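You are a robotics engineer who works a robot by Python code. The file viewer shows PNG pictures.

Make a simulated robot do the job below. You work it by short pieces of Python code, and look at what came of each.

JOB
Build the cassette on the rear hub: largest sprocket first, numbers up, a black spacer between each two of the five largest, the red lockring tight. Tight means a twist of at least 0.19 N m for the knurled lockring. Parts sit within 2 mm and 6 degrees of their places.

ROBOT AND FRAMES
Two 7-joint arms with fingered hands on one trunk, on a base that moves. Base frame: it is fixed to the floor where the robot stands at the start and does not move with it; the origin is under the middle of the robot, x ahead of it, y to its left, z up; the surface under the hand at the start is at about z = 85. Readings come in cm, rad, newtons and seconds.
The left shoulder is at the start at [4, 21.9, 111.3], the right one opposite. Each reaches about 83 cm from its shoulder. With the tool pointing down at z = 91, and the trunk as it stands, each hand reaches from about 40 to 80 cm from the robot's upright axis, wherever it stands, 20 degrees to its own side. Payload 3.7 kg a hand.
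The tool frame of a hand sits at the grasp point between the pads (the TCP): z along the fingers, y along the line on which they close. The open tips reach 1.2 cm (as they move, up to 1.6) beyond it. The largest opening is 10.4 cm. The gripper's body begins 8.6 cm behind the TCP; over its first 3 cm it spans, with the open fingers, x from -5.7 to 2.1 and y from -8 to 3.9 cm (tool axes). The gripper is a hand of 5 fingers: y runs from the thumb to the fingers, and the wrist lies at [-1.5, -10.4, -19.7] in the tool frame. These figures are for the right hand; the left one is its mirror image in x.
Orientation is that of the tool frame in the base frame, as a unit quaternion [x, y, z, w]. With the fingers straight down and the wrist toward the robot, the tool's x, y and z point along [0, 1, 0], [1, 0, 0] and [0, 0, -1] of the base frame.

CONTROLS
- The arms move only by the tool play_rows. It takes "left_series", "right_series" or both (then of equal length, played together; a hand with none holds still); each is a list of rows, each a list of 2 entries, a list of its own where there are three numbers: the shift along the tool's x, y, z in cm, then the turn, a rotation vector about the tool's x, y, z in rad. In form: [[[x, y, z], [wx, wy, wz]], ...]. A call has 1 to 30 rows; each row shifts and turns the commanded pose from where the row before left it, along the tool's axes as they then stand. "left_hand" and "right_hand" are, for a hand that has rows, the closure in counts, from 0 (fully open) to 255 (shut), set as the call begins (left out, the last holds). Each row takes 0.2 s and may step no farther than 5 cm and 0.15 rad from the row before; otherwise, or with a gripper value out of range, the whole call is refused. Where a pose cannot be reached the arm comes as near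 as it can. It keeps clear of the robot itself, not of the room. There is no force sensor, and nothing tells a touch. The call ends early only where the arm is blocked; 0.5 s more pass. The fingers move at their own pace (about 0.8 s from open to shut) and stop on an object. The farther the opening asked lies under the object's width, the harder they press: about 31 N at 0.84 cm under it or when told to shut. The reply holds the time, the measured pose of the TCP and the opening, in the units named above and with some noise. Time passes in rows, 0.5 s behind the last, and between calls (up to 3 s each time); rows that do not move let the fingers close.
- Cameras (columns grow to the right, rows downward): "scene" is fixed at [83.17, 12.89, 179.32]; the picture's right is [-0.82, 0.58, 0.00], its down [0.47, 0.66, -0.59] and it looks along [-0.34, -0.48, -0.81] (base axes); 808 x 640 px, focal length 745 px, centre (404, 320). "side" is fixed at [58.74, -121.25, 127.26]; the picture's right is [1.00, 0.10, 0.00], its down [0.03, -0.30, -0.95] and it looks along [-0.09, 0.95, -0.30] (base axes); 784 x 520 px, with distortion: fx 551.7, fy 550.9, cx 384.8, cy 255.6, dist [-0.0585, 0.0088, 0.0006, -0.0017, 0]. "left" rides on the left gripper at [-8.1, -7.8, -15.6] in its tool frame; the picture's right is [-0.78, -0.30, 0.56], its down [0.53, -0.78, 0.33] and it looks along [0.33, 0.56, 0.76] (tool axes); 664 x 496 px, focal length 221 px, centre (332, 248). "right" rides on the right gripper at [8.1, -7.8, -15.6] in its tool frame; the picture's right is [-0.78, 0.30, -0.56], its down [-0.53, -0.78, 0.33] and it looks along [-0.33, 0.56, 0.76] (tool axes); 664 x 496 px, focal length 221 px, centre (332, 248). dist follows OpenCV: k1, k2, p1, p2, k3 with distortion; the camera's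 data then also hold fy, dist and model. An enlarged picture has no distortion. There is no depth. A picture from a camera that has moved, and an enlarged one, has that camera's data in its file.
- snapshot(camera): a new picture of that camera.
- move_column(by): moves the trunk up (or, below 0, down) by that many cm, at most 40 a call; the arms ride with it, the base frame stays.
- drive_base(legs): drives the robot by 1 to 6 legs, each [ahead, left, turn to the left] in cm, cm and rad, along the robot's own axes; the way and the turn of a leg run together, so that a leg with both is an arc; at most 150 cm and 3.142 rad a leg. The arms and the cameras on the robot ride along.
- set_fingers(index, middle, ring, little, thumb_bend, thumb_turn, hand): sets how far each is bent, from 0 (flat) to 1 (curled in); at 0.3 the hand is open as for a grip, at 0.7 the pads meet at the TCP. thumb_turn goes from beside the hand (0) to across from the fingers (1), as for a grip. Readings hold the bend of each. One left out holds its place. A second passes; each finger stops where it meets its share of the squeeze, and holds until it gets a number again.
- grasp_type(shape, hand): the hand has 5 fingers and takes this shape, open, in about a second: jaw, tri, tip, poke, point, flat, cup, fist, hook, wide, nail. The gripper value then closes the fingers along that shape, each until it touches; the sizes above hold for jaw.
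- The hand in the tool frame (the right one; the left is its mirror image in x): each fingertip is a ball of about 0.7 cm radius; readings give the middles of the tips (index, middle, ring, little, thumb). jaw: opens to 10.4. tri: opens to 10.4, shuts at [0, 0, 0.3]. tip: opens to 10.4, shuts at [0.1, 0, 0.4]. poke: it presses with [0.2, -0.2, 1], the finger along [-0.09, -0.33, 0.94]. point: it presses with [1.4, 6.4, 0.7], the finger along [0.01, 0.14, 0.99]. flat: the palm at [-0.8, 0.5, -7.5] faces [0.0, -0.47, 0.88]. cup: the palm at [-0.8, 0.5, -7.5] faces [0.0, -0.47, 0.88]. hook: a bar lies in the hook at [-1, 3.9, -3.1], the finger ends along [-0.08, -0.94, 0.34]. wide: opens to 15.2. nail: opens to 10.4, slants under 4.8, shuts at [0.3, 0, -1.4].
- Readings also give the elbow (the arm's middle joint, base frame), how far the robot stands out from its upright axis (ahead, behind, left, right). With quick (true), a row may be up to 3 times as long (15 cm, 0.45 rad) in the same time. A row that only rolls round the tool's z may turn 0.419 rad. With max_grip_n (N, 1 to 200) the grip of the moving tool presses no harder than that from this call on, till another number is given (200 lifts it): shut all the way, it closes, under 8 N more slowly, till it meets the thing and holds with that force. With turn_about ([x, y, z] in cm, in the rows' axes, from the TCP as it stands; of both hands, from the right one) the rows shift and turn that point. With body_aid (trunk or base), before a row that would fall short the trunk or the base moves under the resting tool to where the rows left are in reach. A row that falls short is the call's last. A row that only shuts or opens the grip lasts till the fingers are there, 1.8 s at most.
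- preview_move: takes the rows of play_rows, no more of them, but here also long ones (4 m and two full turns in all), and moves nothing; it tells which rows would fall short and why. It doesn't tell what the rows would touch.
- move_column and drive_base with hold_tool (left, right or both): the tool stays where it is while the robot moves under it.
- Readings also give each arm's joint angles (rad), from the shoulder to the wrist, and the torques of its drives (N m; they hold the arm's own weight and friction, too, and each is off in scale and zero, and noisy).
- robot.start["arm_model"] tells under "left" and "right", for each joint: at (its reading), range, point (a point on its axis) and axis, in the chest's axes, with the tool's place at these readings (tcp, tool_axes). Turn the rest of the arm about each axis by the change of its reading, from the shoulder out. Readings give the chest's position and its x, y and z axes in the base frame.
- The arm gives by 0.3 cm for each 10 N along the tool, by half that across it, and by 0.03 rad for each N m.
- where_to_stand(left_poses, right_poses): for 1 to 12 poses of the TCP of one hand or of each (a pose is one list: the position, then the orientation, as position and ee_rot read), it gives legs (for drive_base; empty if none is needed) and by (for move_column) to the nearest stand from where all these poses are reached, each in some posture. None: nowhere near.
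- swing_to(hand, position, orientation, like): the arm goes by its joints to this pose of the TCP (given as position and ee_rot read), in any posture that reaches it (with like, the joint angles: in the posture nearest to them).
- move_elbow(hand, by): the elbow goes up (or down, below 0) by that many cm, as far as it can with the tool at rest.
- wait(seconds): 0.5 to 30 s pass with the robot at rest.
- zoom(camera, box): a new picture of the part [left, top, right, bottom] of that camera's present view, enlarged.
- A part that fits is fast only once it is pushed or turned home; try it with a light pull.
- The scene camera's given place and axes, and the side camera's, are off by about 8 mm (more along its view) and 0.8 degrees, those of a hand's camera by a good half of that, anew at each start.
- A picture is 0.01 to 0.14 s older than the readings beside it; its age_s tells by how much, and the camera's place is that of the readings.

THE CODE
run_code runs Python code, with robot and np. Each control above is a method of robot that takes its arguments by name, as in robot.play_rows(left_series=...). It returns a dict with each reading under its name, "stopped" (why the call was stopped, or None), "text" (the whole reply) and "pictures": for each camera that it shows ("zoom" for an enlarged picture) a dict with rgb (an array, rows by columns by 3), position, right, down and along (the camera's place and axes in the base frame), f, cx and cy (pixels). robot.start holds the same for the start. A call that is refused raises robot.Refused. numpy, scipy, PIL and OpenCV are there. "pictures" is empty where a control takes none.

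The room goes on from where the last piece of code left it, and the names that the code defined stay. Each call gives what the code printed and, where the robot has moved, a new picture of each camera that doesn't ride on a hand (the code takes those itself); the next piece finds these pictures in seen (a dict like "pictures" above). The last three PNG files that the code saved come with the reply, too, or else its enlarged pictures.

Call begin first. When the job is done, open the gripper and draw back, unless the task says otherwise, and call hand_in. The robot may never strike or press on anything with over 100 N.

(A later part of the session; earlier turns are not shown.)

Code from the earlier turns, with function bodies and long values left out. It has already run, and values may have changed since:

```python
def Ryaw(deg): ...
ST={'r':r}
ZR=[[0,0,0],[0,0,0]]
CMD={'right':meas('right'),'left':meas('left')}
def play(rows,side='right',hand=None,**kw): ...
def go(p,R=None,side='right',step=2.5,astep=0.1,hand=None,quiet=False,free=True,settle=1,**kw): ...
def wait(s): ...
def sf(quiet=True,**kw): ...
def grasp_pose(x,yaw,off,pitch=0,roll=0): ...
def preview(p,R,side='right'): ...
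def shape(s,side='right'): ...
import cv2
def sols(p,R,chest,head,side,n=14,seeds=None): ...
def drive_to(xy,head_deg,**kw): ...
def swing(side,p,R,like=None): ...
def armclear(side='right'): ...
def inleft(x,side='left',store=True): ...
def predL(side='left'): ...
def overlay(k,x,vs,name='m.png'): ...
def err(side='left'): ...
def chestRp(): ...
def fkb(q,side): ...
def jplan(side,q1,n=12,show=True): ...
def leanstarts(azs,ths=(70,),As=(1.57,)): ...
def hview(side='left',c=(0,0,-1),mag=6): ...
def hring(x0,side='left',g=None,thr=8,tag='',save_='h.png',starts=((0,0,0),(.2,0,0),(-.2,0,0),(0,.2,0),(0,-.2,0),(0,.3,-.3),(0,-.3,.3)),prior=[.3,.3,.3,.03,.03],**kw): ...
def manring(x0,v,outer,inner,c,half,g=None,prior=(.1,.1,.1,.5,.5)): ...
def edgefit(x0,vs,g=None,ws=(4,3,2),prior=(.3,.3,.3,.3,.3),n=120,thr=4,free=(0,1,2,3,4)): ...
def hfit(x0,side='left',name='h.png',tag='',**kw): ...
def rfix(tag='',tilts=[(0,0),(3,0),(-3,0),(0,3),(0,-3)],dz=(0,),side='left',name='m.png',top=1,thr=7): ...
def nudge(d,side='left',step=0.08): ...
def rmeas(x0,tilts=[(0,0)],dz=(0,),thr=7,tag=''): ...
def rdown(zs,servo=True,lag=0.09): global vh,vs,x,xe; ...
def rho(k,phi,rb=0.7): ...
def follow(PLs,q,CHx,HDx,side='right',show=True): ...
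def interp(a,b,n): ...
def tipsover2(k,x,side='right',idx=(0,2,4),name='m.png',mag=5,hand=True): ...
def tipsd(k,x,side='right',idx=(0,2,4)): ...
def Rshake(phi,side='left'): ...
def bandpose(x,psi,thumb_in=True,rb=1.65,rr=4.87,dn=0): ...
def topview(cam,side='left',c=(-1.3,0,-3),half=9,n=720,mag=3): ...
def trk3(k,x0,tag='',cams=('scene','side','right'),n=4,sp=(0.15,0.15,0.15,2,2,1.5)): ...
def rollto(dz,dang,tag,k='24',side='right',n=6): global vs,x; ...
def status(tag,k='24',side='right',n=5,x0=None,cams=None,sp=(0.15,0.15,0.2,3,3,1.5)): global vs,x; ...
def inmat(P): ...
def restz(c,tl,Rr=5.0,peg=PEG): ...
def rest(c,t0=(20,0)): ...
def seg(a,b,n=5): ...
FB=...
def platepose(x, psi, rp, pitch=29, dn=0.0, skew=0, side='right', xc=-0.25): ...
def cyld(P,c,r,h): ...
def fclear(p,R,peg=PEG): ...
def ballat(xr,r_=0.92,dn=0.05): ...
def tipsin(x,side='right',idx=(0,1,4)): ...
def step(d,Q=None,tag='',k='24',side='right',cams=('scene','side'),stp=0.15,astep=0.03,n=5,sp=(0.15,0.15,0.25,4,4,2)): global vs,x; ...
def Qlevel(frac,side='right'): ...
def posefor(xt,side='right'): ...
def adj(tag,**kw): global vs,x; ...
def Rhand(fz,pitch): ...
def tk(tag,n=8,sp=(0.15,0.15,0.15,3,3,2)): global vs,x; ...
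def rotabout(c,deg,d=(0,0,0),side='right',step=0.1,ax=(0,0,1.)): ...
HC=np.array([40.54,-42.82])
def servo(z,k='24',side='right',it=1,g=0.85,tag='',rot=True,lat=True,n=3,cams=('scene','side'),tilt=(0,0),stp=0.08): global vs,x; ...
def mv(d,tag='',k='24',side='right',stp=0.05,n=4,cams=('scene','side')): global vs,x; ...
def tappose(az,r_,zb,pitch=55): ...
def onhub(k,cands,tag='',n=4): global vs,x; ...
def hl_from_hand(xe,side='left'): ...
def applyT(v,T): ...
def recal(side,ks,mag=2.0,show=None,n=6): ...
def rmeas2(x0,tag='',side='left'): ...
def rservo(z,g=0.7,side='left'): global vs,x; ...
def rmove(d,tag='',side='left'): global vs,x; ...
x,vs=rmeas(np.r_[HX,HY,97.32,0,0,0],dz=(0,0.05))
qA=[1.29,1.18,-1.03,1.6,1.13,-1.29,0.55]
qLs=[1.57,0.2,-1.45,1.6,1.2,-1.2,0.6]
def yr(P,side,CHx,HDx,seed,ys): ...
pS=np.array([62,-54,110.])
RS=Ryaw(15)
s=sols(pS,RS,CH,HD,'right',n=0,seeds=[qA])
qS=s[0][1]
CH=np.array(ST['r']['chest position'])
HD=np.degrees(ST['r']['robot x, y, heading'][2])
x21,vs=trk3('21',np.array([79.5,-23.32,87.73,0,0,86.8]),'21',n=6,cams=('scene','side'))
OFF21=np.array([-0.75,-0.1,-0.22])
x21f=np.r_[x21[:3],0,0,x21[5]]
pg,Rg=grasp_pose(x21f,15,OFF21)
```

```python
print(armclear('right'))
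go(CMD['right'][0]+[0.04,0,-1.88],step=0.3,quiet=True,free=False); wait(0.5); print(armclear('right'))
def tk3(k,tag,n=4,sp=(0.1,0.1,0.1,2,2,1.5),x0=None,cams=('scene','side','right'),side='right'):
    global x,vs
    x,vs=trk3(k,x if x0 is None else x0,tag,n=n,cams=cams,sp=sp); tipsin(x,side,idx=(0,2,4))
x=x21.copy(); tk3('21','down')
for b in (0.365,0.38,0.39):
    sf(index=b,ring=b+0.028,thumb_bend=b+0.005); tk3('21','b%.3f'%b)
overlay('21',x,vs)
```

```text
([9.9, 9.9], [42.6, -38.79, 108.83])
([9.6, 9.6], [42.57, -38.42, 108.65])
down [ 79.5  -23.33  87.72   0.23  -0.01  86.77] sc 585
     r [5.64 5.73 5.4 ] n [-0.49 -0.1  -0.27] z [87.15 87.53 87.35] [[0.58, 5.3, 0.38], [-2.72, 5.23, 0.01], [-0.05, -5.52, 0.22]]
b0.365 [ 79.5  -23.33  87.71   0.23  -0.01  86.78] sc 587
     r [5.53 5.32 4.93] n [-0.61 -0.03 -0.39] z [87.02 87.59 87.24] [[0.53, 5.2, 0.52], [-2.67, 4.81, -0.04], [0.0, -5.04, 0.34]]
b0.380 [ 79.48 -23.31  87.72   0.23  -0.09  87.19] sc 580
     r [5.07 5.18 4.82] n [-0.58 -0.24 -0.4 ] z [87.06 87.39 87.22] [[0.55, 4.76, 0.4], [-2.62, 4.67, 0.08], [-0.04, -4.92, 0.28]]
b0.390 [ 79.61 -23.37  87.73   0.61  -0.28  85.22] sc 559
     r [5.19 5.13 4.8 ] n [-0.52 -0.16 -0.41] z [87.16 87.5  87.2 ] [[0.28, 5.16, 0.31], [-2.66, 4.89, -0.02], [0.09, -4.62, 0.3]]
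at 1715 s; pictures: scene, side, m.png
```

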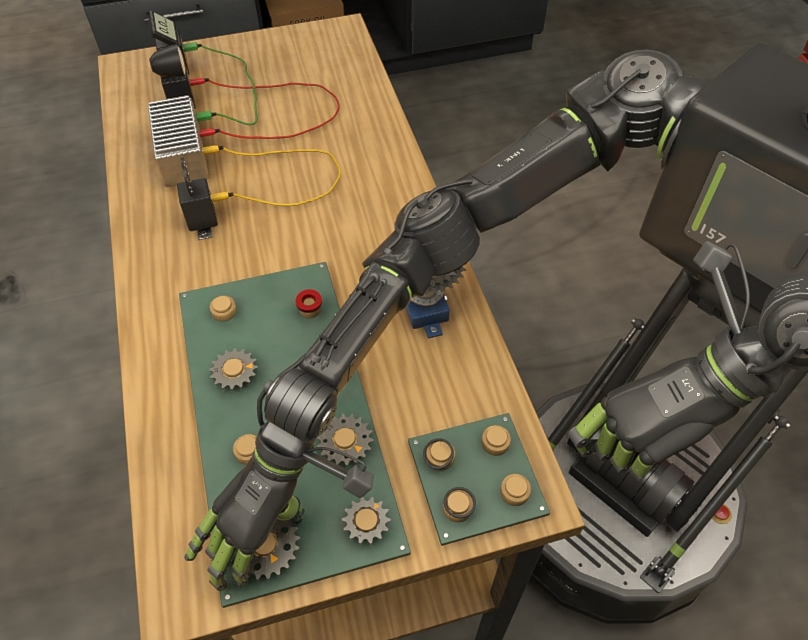

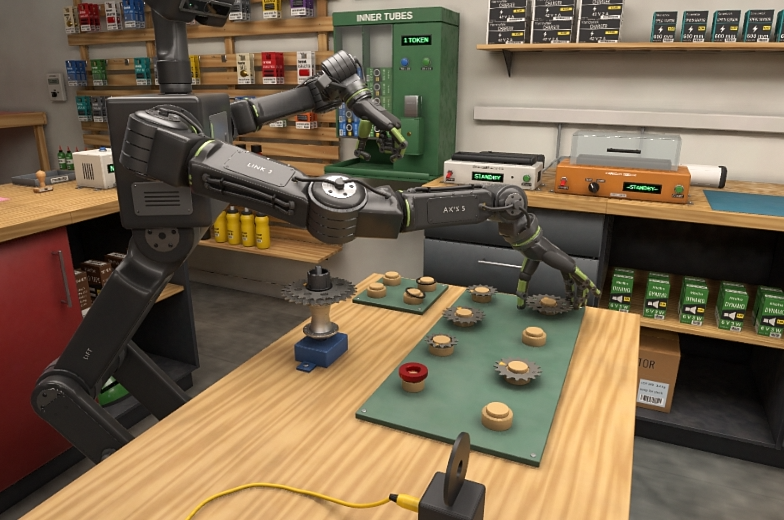

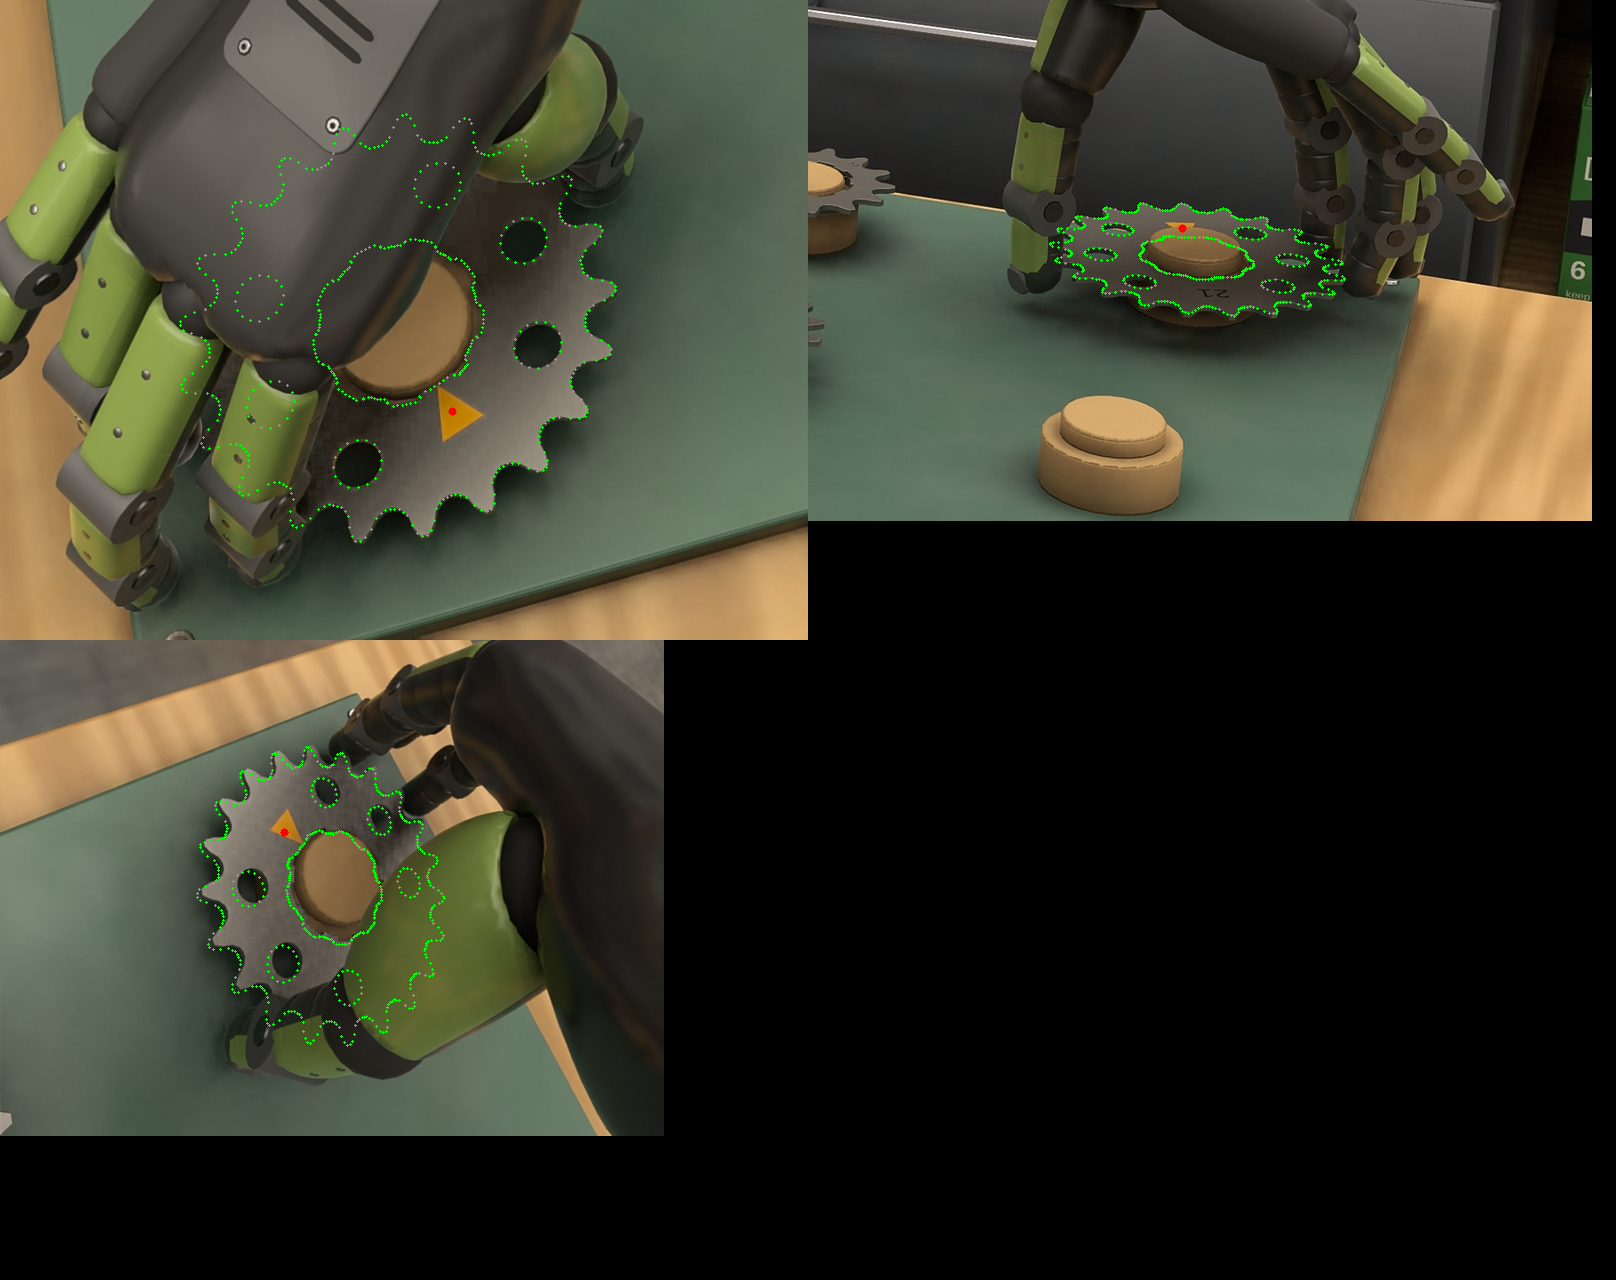

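```python
wait(1); tk3('21','w',cams=('scene','side'))
wait(1); tk3('21','w',cams=('scene','side'))
inleft(x,'right')
nudge([0,0,0.35],'right',step=0.1); tk3('21','lift',x0=predL('right'),n=8,sp=(0.1,0.1,0.2,3,3,1.5),cams=('scene','side')); inleft(x,'right')
wait(2); tk3('21','w',cams=('scene','side'))
overlay('21',x,vs)
```

```text
w [ 79.44 -23.27  87.82  -2.4   -1.53  84.84] sc 520
     r [5.18 5.24 4.87] n [-0.65 -0.12 -0.29] z [87.1  87.78 87.34] [[0.59, 4.56, 0.44], [-2.77, 4.39, -0.25], [0.05, -5.24, 0.21]]
w [ 79.49 -23.33  87.8   -2.06  -1.    84.94] sc 527
     r [5.16 5.03 4.8 ] n [-0.88 -0.29 -0.48] z [86.81 87.53 87.18] [[0.68, 4.81, 0.58], [-2.67, 4.48, -0.13], [-0.16, -4.92, 0.25]]
      in right [-0.75 -0.12 -0.24] n [ 0.038 -0.009 -0.999] zero dir 88.0 [[0.68, 4.81, 0.58], [-1.12, 7.0, 0.15], [-0.16, -4.92, 0.25]]
lift [ 79.41 -23.31  88.16   0.09  -3.25  84.29] sc 595
     r [5.06 5.15 4.76] n [-0.91 -0.35 -0.19] z [87.41 88.   87.61] [[0.5, 4.68, 0.43], [-2.7, 4.44, -0.15], [0.18, -4.96, 0.27]]
      in right [-0.72 -0.2  -0.24] n [ 0.012 -0.056 -0.998] zero dir 90.5 [[0.5, 4.68, 0.43], [-1.12, 7.0, 0.15], [0.18, -4.96, 0.27]]
w [ 79.52 -23.34  88.07  -7.87  -6.06  84.6 ] sc 572
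     r [5.12 4.97 4.69] n [-0.84 -0.64 -0.1 ] z [87.24 87.96 87.48] [[0.6, 4.81, 0.56], [-2.7, 4.44, -0.15], [-0.12, -4.79, 0.36]]
at 1721 s; pictures: scene, side, m.png
```

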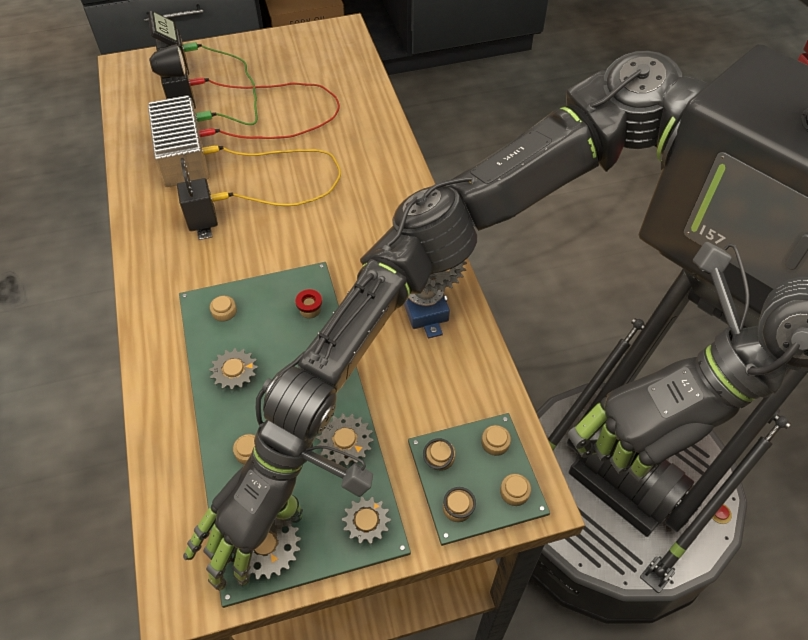

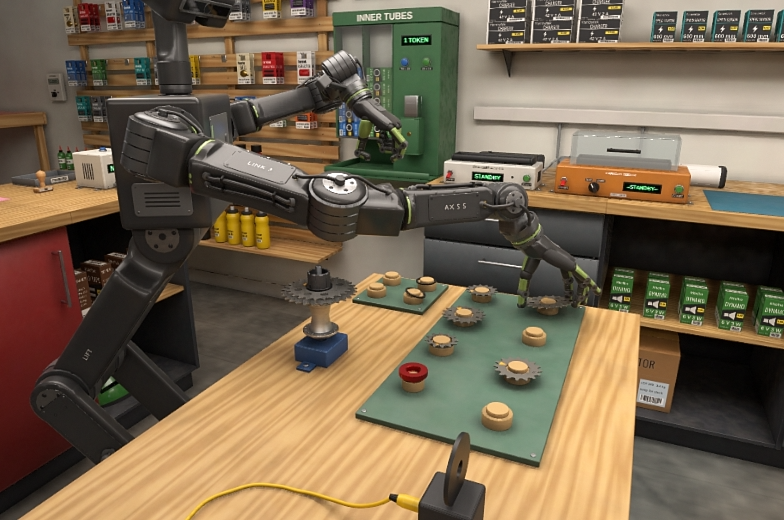

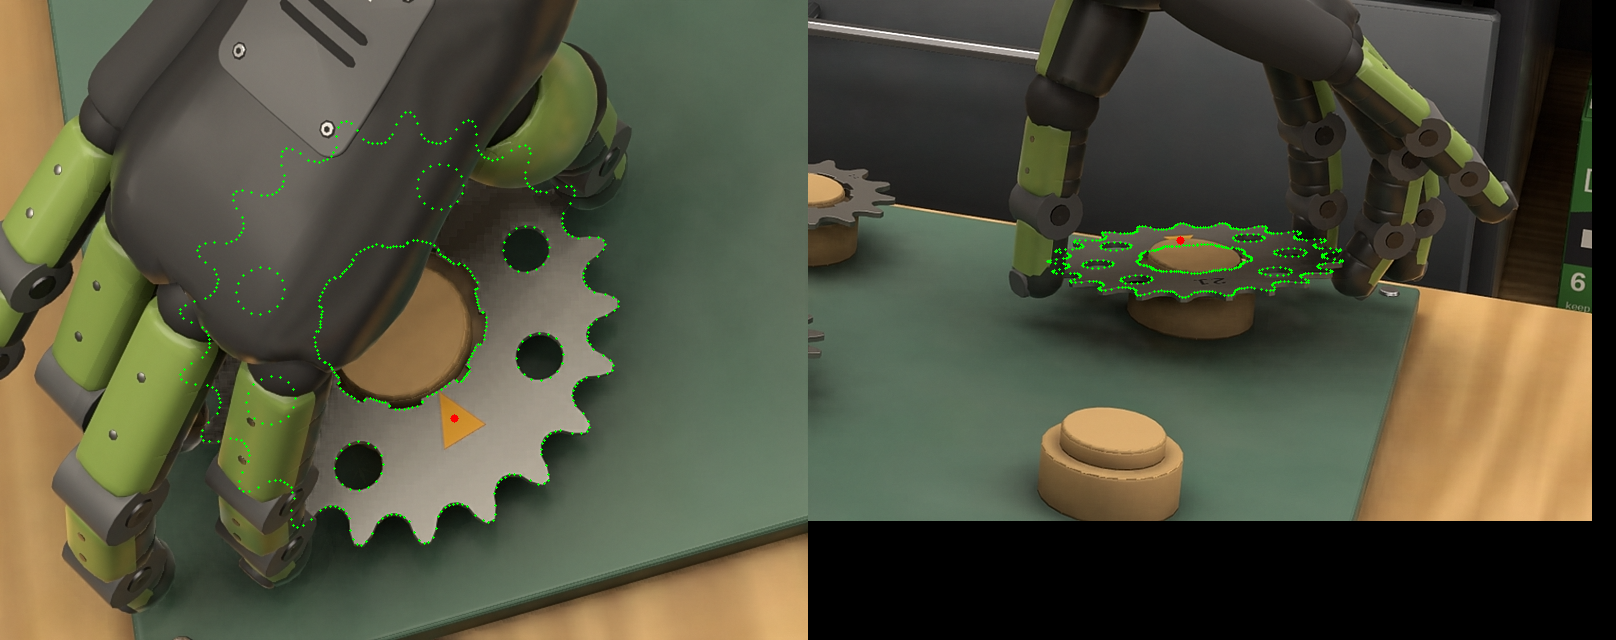

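```python
import inspect
r=nudge([0,0,-0.35],'right')
r=robot.set_fingers(index=.34,ring=.368,thumb_bend=.345,hand='right')
print(r['text'])
```

```text
clock: 1724.3
left_position: [45.91, -2.16, 110.16]
left_ee_rot: [0.818, 0.575, 0.001, 0.0]
left_width: 4.82
left_shape: nail
left_bend: [0.6, 0.93, 0.95, 0.96, 0.39, 1.0]
left_fingertips: [[-0.13, 3.08, -1.4], [0.95, -0.3, -4.68], [2.48, -0.73, -5.58], [3.71, -0.85, -6.2], [-0.13, -3.1, -1.34]]
left_joint angles: [1.805, 0.641, -1.388, 2.075, 1.365, -1.377, 0.962]
left_joint torques: [12.18, 0.0, 5.83, -1.38, -0.62, 0.5, -0.03]
left_elbow: [26.81, 30.13, 124.14]
right_position: [79.49, -22.58, 87.51]
right_ee_rot: [0.608, 0.794, -0.002, 0.0]
right_width: 9.55
right_shape: fingers
right_bend: [0.34, 0.24, 0.37, 0.05, 0.34, 0.98]
right_fingertips: [[0.59, 5.23, 0.4], [-1.12, 7.0, 0.15], [-2.67, 5.11, 0.04], [-5.18, 7.24, -3.3], [-0.08, -5.72, 0.21]]
right_joint angles: [1.253, 0.332, -1.096, 0.688, 0.949, -0.93, 0.248]
right_joint torques: [19.1, 0.33, 3.6, 2.76, -0.15, 0.73, 0.01]
right_elbow: [42.33, -38.07, 108.81]
trunk travel left (down, up): [-41.3, 5.9]
robot x, y, heading: [4.29, -13.82, 0.172]
stands out: [81.1, 33.5, 45.9, 37.8]
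chest position: [4.57, -13.87, 117.3]
chest axes: [[0.9846, 0.1749, -0.0032], [-0.1749, 0.9846, 0.0001], [0.0031, 0.0004, 1.0]]
at 1724 s; pictures: scene, side
```

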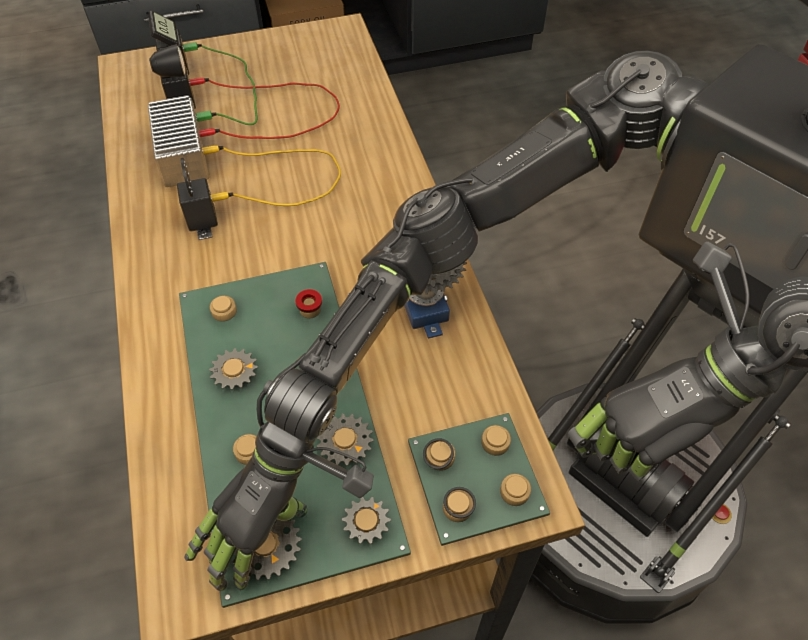

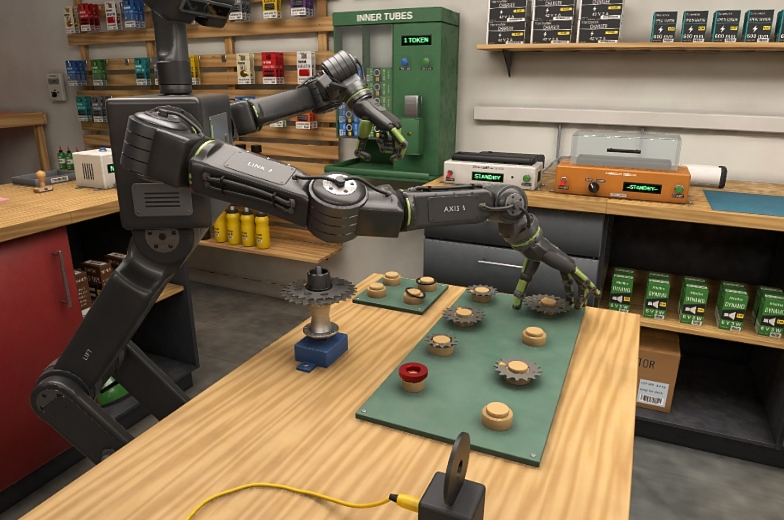

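```python
ST['r']=r
x,vs=trk3('21',x21,'now',n=5,sp=(0.1,0.1,0.1,3,3,3))
tipsin(x,'right',idx=(0,2,4))
o=overlay('21',x,vs)
print(FB.shape, pg, OFF21)
```

```text
now [ 79.45 -23.28  87.72   0.2   -0.02  82.94] sc 567
     r [5.59 5.7  5.53] n [-0.55 -0.17 -0.3 ] z [87.09 87.46 87.32] [[0.59, 5.23, 0.4], [-2.67, 5.11, 0.04], [-0.08, -5.72, 0.21]]
(40, 3) [ 79.399 -22.578  87.497] [-0.75 -0.1  -0.22]
at 1724 s; pictures: m.png
```

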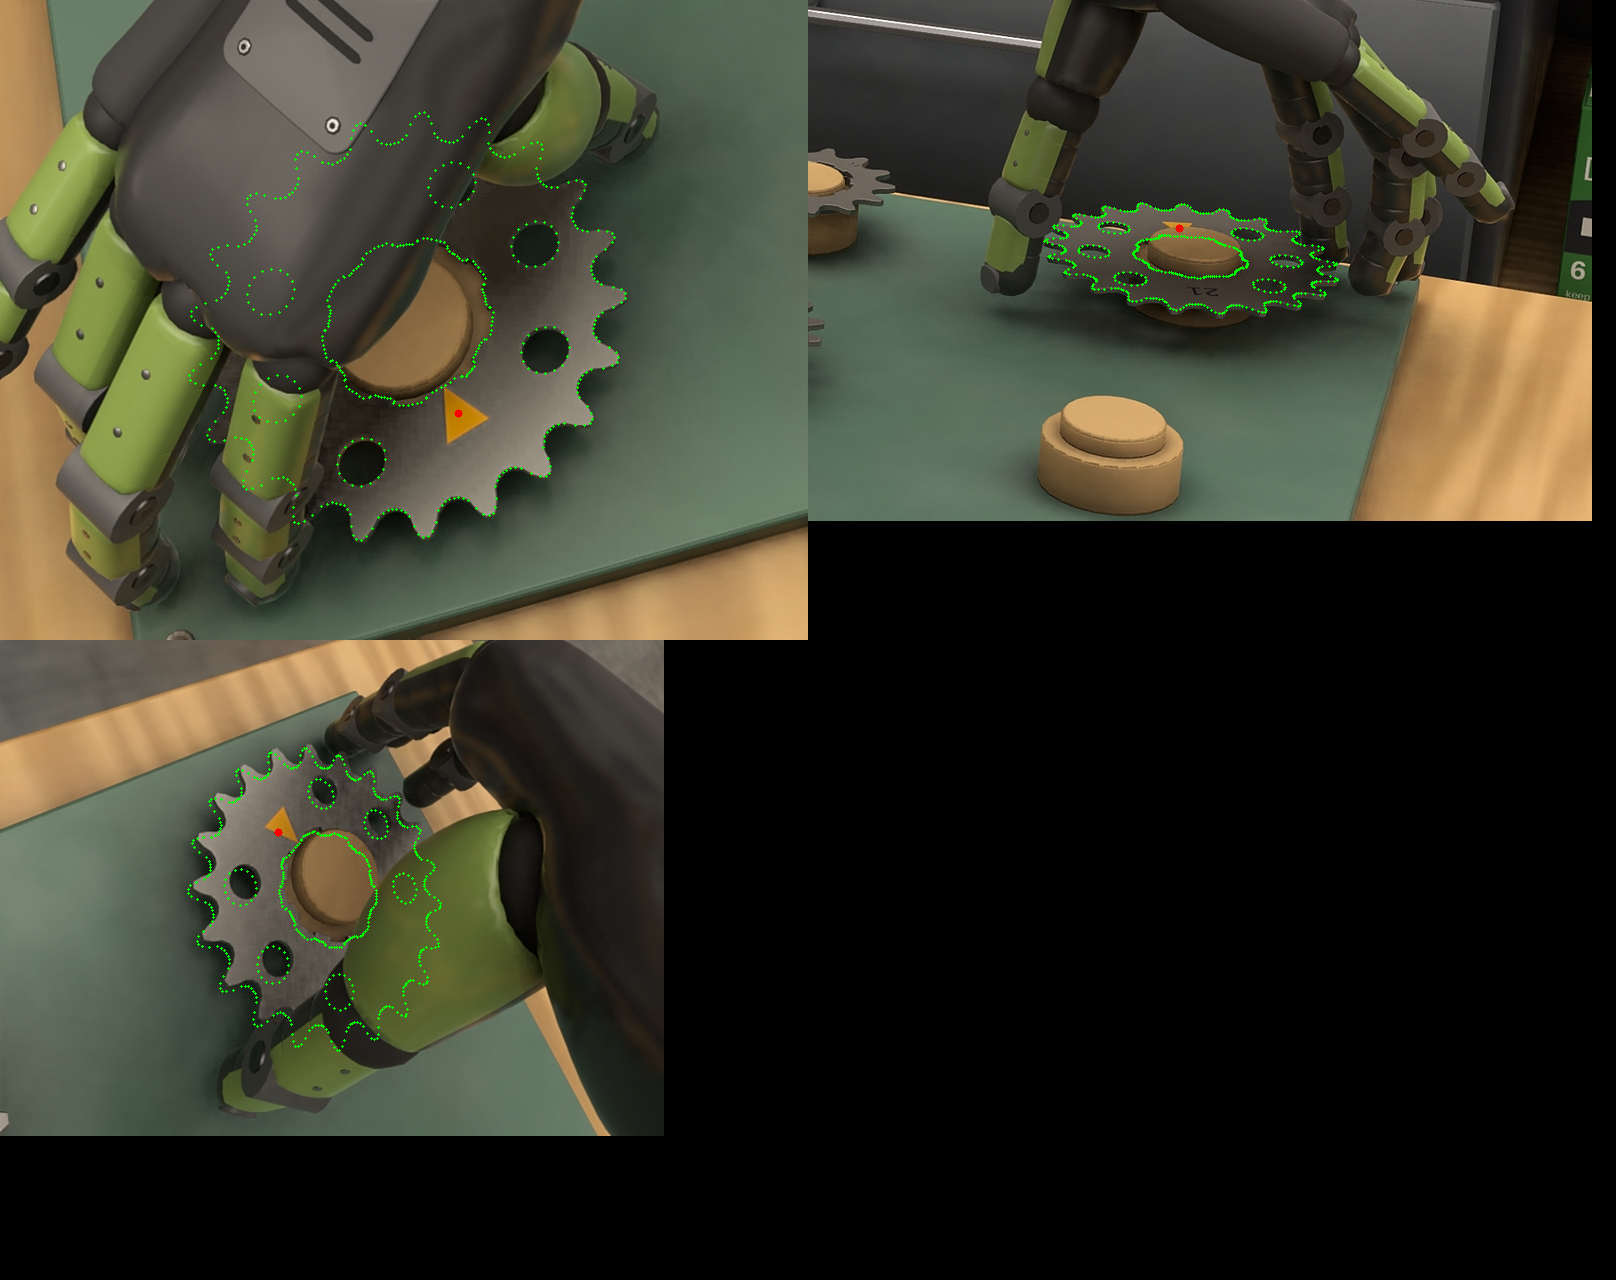

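```python
def jig(side='right',n=4):
    ims=[cv2.GaussianBlur(cv2.cvtColor(robot.snapshot(camera=side)['pictures'][side]['rgb'],cv2.COLOR_RGB2GRAY),(0,0),1.0) for i in range(n)]
    pts=cv2.goodFeaturesToTrack(ims[0][150:400,200:480],80,0.02,5)+np.float32([200,150])
    out=[]
    for a in ims[1:]:
        q,st,e=cv2.calcOpticalFlowPyrLK(ims[0],a,pts,None,winSize=(13,13),maxLevel=1)
        d=np.linalg.norm((q-pts)[st[:,0]==1][:,0],axis=1); out.append(np.percentile(d,80))
    return np.round(out,2)
print('free',jig())
nudge([0,0,-0.08],'right')
sf(index=.37,ring=.398,thumb_bend=.375)
sf(index=.38,ring=.408,thumb_bend=.383)
print(jig()); tk3('21','closed')
nudge([0,0,0.3],'right'); print(jig()); tk3('21','lift',x0=x+[0,0,0.15,0,0,0])
overlay('21',x,vs)
```

```text
free [0.34 0.42 0.21]
[0.22 0.33 0.64]
closed [ 79.44 -23.28  87.71   0.22   0.    82.9 ] sc 557
     r [5.2  5.36 4.9 ] n [-0.64 -0.19 -0.43] z [86.99 87.43 87.2 ] [[0.54, 4.86, 0.45], [-2.82, 4.75, 0.02], [0.01, -5.03, 0.28]]
[0.47 1.   0.92]
lift [ 79.74 -23.04  87.79   0.71   2.56  83.74] sc 757
     r [5.47 5.14 4.75] n [ 0.15  0.23 -0.53] z [87.64 87.69 87.36] [[0.23, 5.57, 0.03], [-2.82, 4.74, -0.03], [-0.03, -4.6, 0.29]]
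at 1729 s; pictures: scene, side, m.png
```

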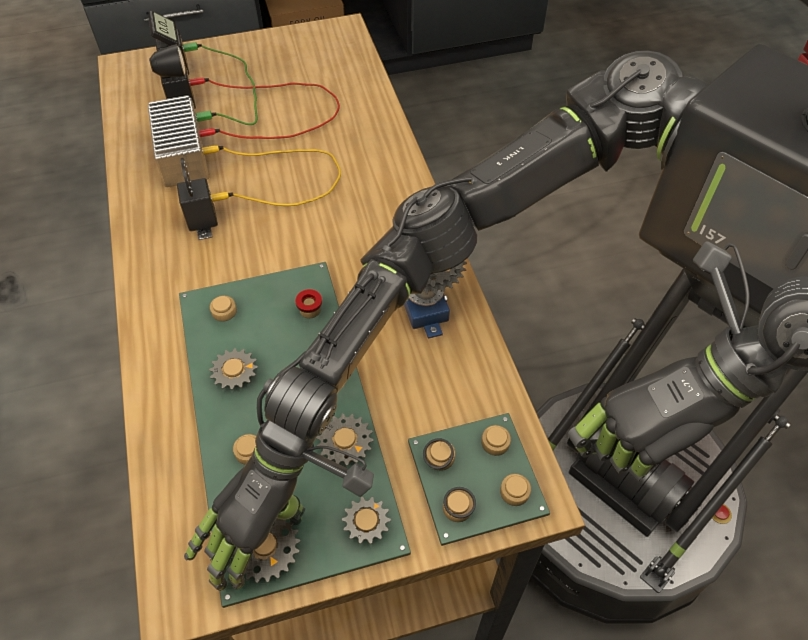

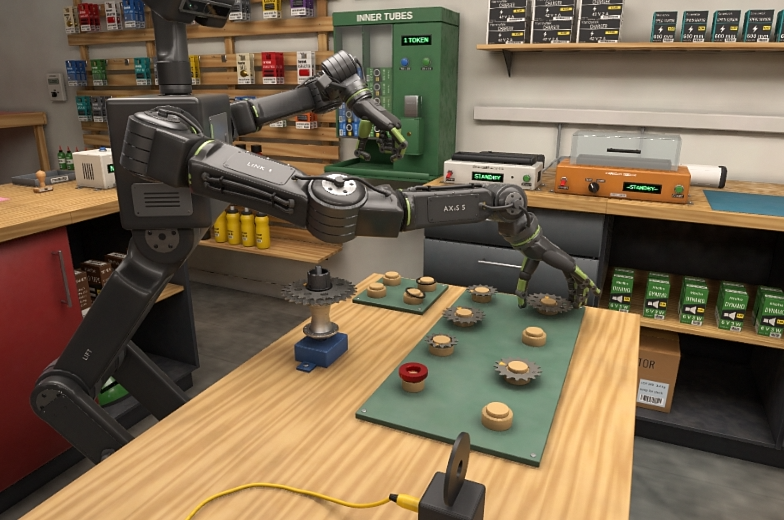

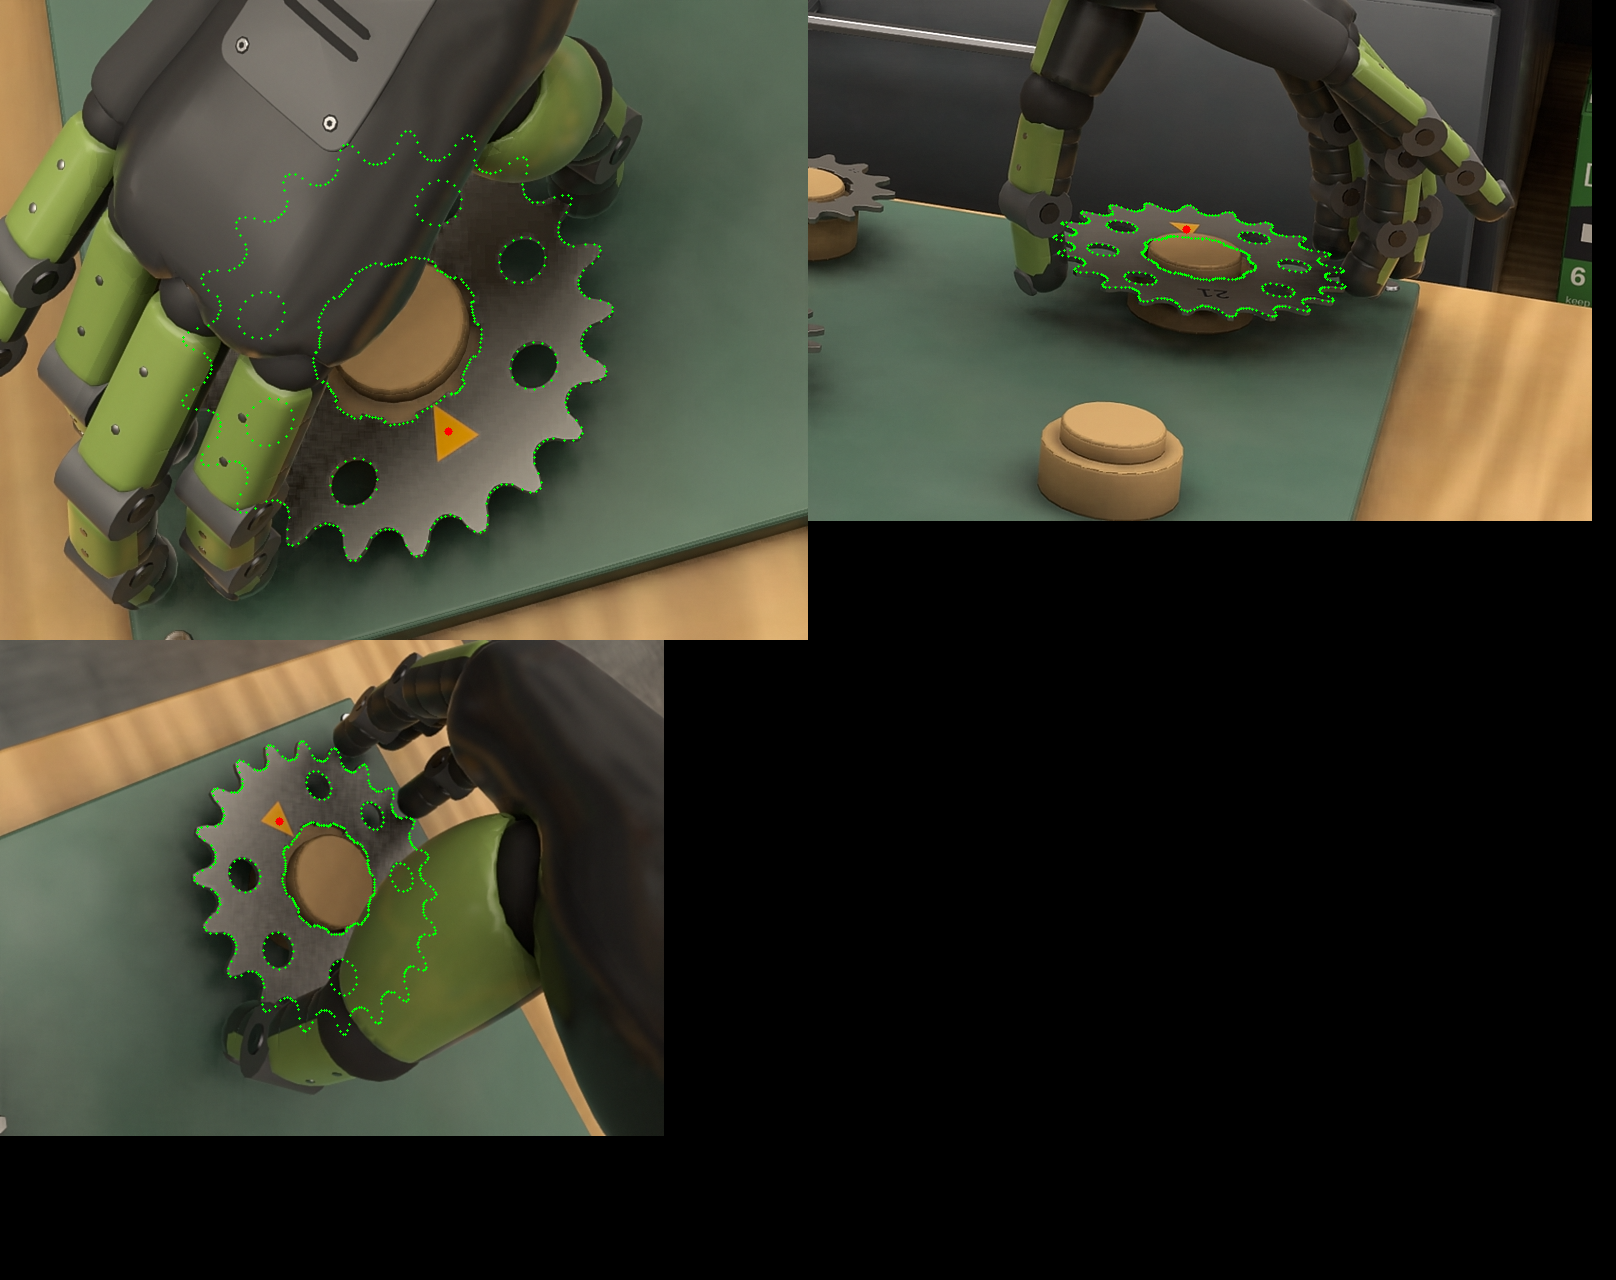

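```python
def flog(n=10,side='right',idx=(0,2,4)):
    for i in range(n):
        r=robot.wait(seconds=0.5); ST['r']=r
        print(r['clock'],np.array(r[side+'_fingertips'])[list(idx)].tolist(),r[side+'_bend'],r[side+'_width'])
flog(12)
tk3('21','now'); overlay('21',x,vs)
```

```text
1729.4 [[0.37, 5.6, 0.12], [-2.82, 4.74, -0.03], [-0.03, -4.6, 0.29]] [0.34, 0.24, 0.39, 0.05, 0.42, 0.98] 8.65
1729.9 [[0.37, 5.6, 0.12], [-2.82, 4.74, -0.03], [0.09, -4.63, 0.27]] [0.34, 0.24, 0.39, 0.05, 0.47, 0.98] 8.6
1730.4 [[0.68, 4.86, 0.49], [-2.73, 4.55, -0.01], [-0.01, -4.91, 0.42]] [0.37, 0.24, 0.41, 0.05, 0.37, 0.98] 8.31
1731.0 [[0.46, 4.97, 0.3], [-2.85, 4.69, 0.14], [-0.03, -5.02, 0.35]] [0.37, 0.24, 0.4, 0.05, 0.39, 0.98] 8.5
1731.5 [[0.89, 4.69, 0.52], [-2.8, 4.73, 0.09], [0.11, -5.05, 0.22]] [0.38, 0.24, 0.4, 0.05, 0.4, 0.97] 8.25
1732.0 [[0.13, 5.25, 0.14], [-2.92, 4.83, 0.0], [0.17, -4.44, 0.39]] [0.35, 0.24, 0.39, 0.05, 0.35, 0.97] 8.36
1732.5 [[1.17, 4.52, 0.62], [-2.55, 4.47, 0.03], [-0.29, -5.53, 0.05]] [0.4, 0.24, 0.41, 0.05, 0.38, 0.97] 8.56
1733.1 [[0.05, 5.23, 0.14], [-2.83, 4.74, 0.04], [0.0, -5.06, 0.33]] [0.35, 0.24, 0.4, 0.05, 0.36, 0.98] 8.82
1733.6 [[0.59, 4.89, 0.4], [-2.83, 4.74, 0.04], [0.0, -5.06, 0.33]] [0.37, 0.24, 0.39, 0.05, 0.37, 0.98] 8.46
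1734.1 [[0.58, 4.82, 0.44], [-2.83, 4.74, 0.04], [-0.02, -4.84, 0.2]] [0.38, 0.24, 0.39, 0.05, 0.38, 0.98] 8.22
1734.6 [[0.27, 4.98, 0.29], [-2.77, 4.84, 0.02], [0.2, -4.66, 0.17]] [0.37, 0.24, 0.39, 0.05, 0.4, 0.97] 8.2
1735.1 [[0.27, 4.98, 0.29], [-2.77, 4.84, 0.02], [0.2, -4.66, 0.17]] [0.37, 0.24, 0.39, 0.05, 0.38, 0.97] 8.21
now [ 79.7  -23.24  87.77   3.4    2.08  81.69] sc 678
     r [5.06 5.24 4.76] n [-0.34  0.12 -0.41] z [87.3  87.56 87.42] [[0.27, 4.98, 0.29], [-2.77, 4.84, 0.02], [0.2, -4.66, 0.17]]
at 1735 s; pictures: scene, side, m.png
```

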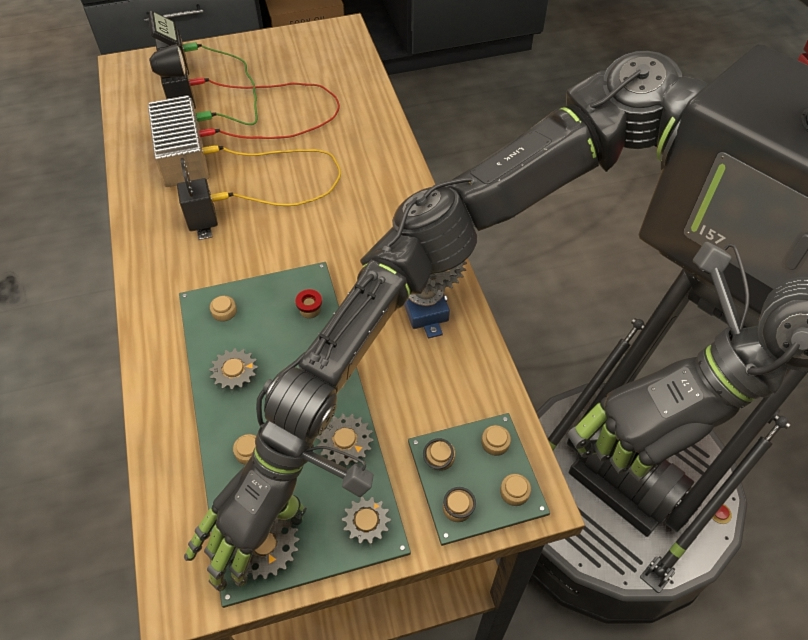

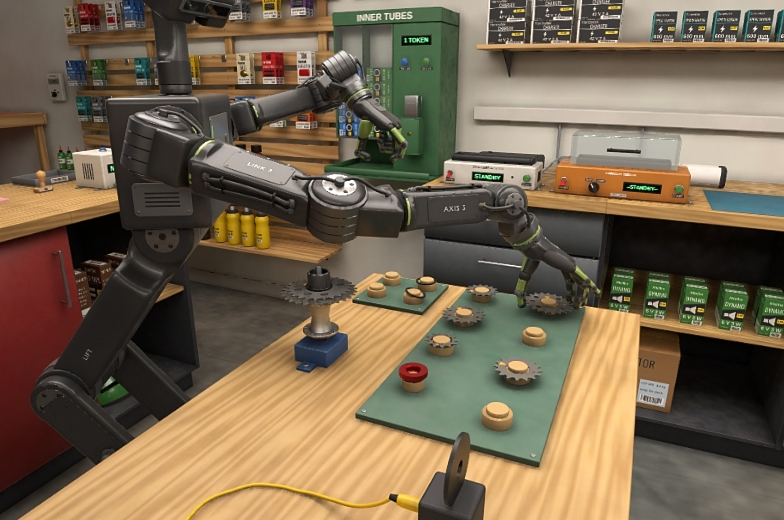

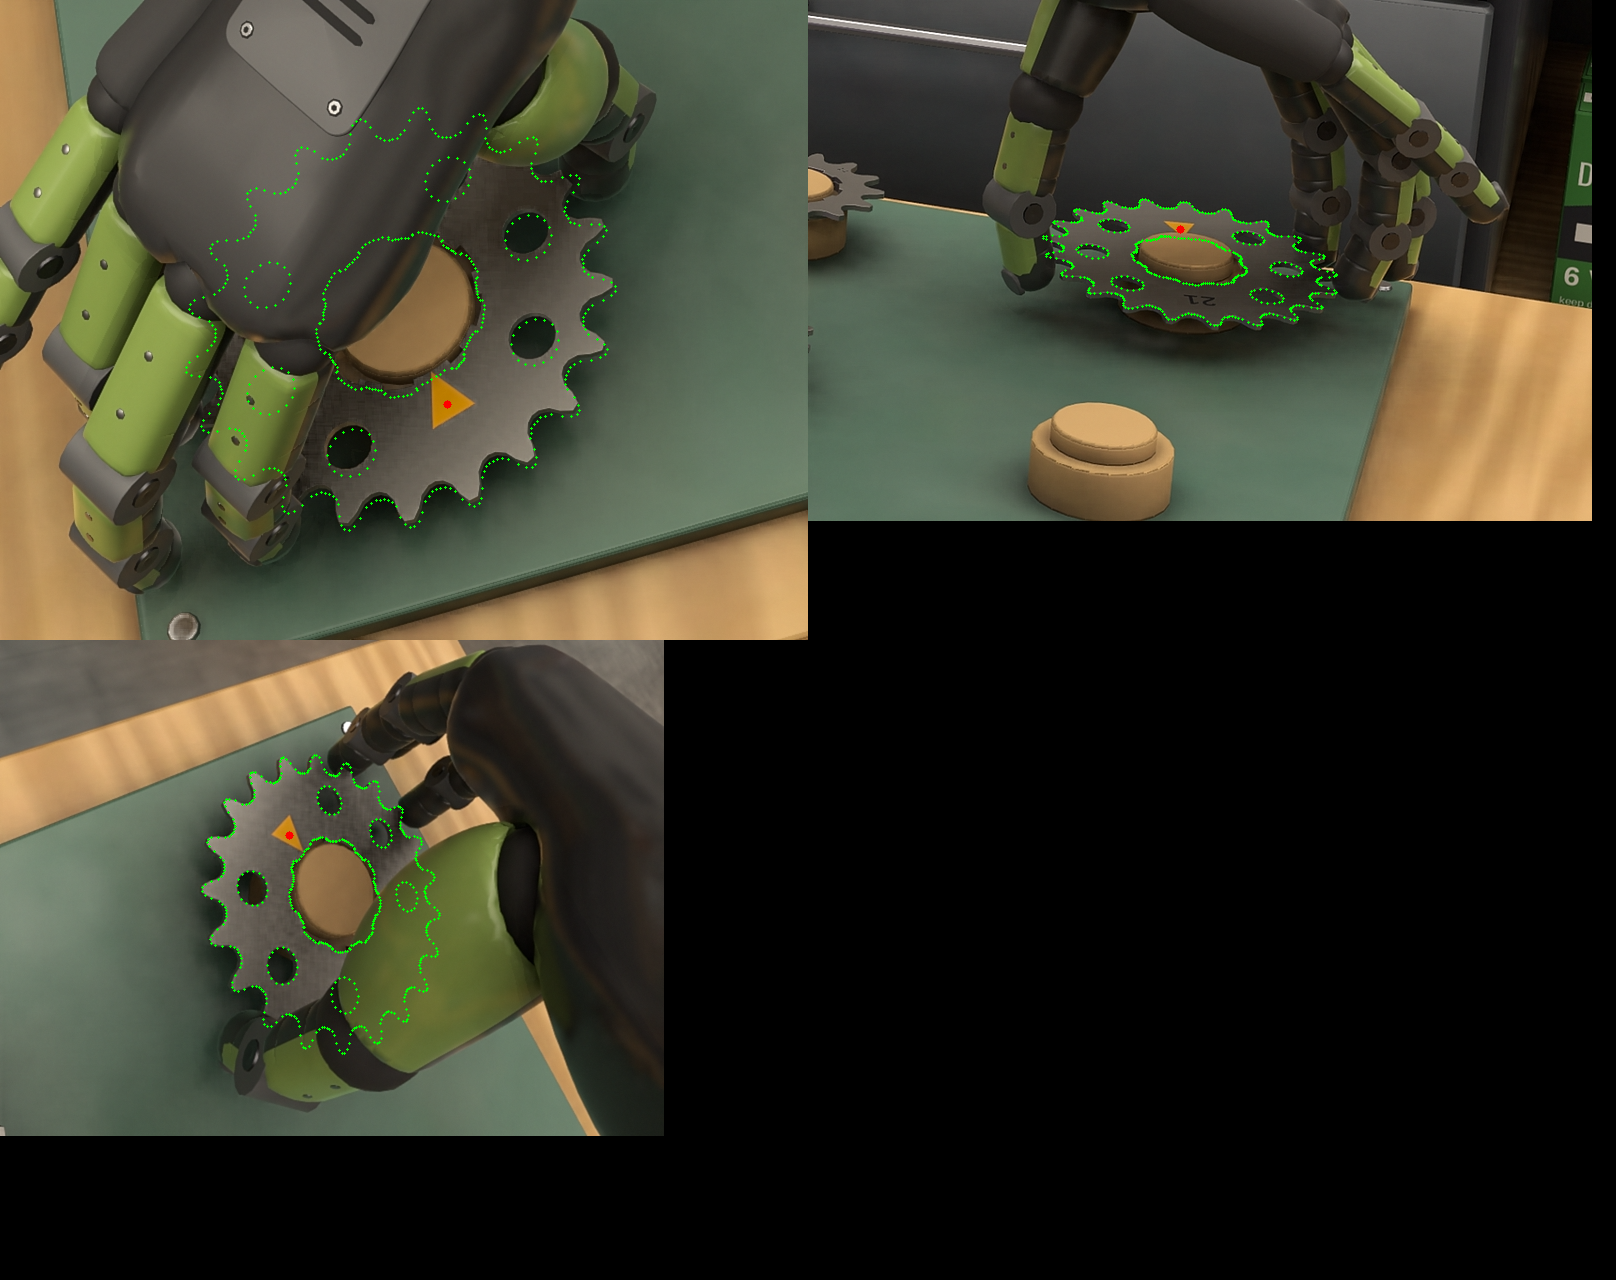

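```python
nudge([0,0,-0.22],'right')
sf(index=.32,ring=.34,thumb_bend=.32)
tk3('21','open',sp=(0.15,0.15,0.1,2,2,3),x0=np.r_[79.5,-23.3,87.72,0,0,x[5]])
nudge([0,0,2.0],'right',step=0.5)
shape('tri','right') if 'side' in inspect.signature(shape).parameters else print('sig')
print(ST['r']['right_fingertips'],ST['r']['right_width'],ST['r']['right_shape'])
overlay('21',x,vs)
```

```text
open [ 79.45 -23.3   87.71   0.14  -0.01  79.03] sc 617
     r [6.13 6.01 5.67] n [-0.34 -0.14 -0.3 ] z [87.29 87.48 87.32] [[0.36, 5.91, 0.19], [-2.83, 5.46, -0.01], [-0.07, -5.78, 0.16]]
[[0.83, 5.64, 0.39], [-0.89, 6.0, 0.4], [-2.46, -0.68, -5.37], [-3.72, -0.8, -5.63], [-0.04, -5.91, 0.27]] 9.65 tri
at 1740 s; pictures: scene, side, m.png
```

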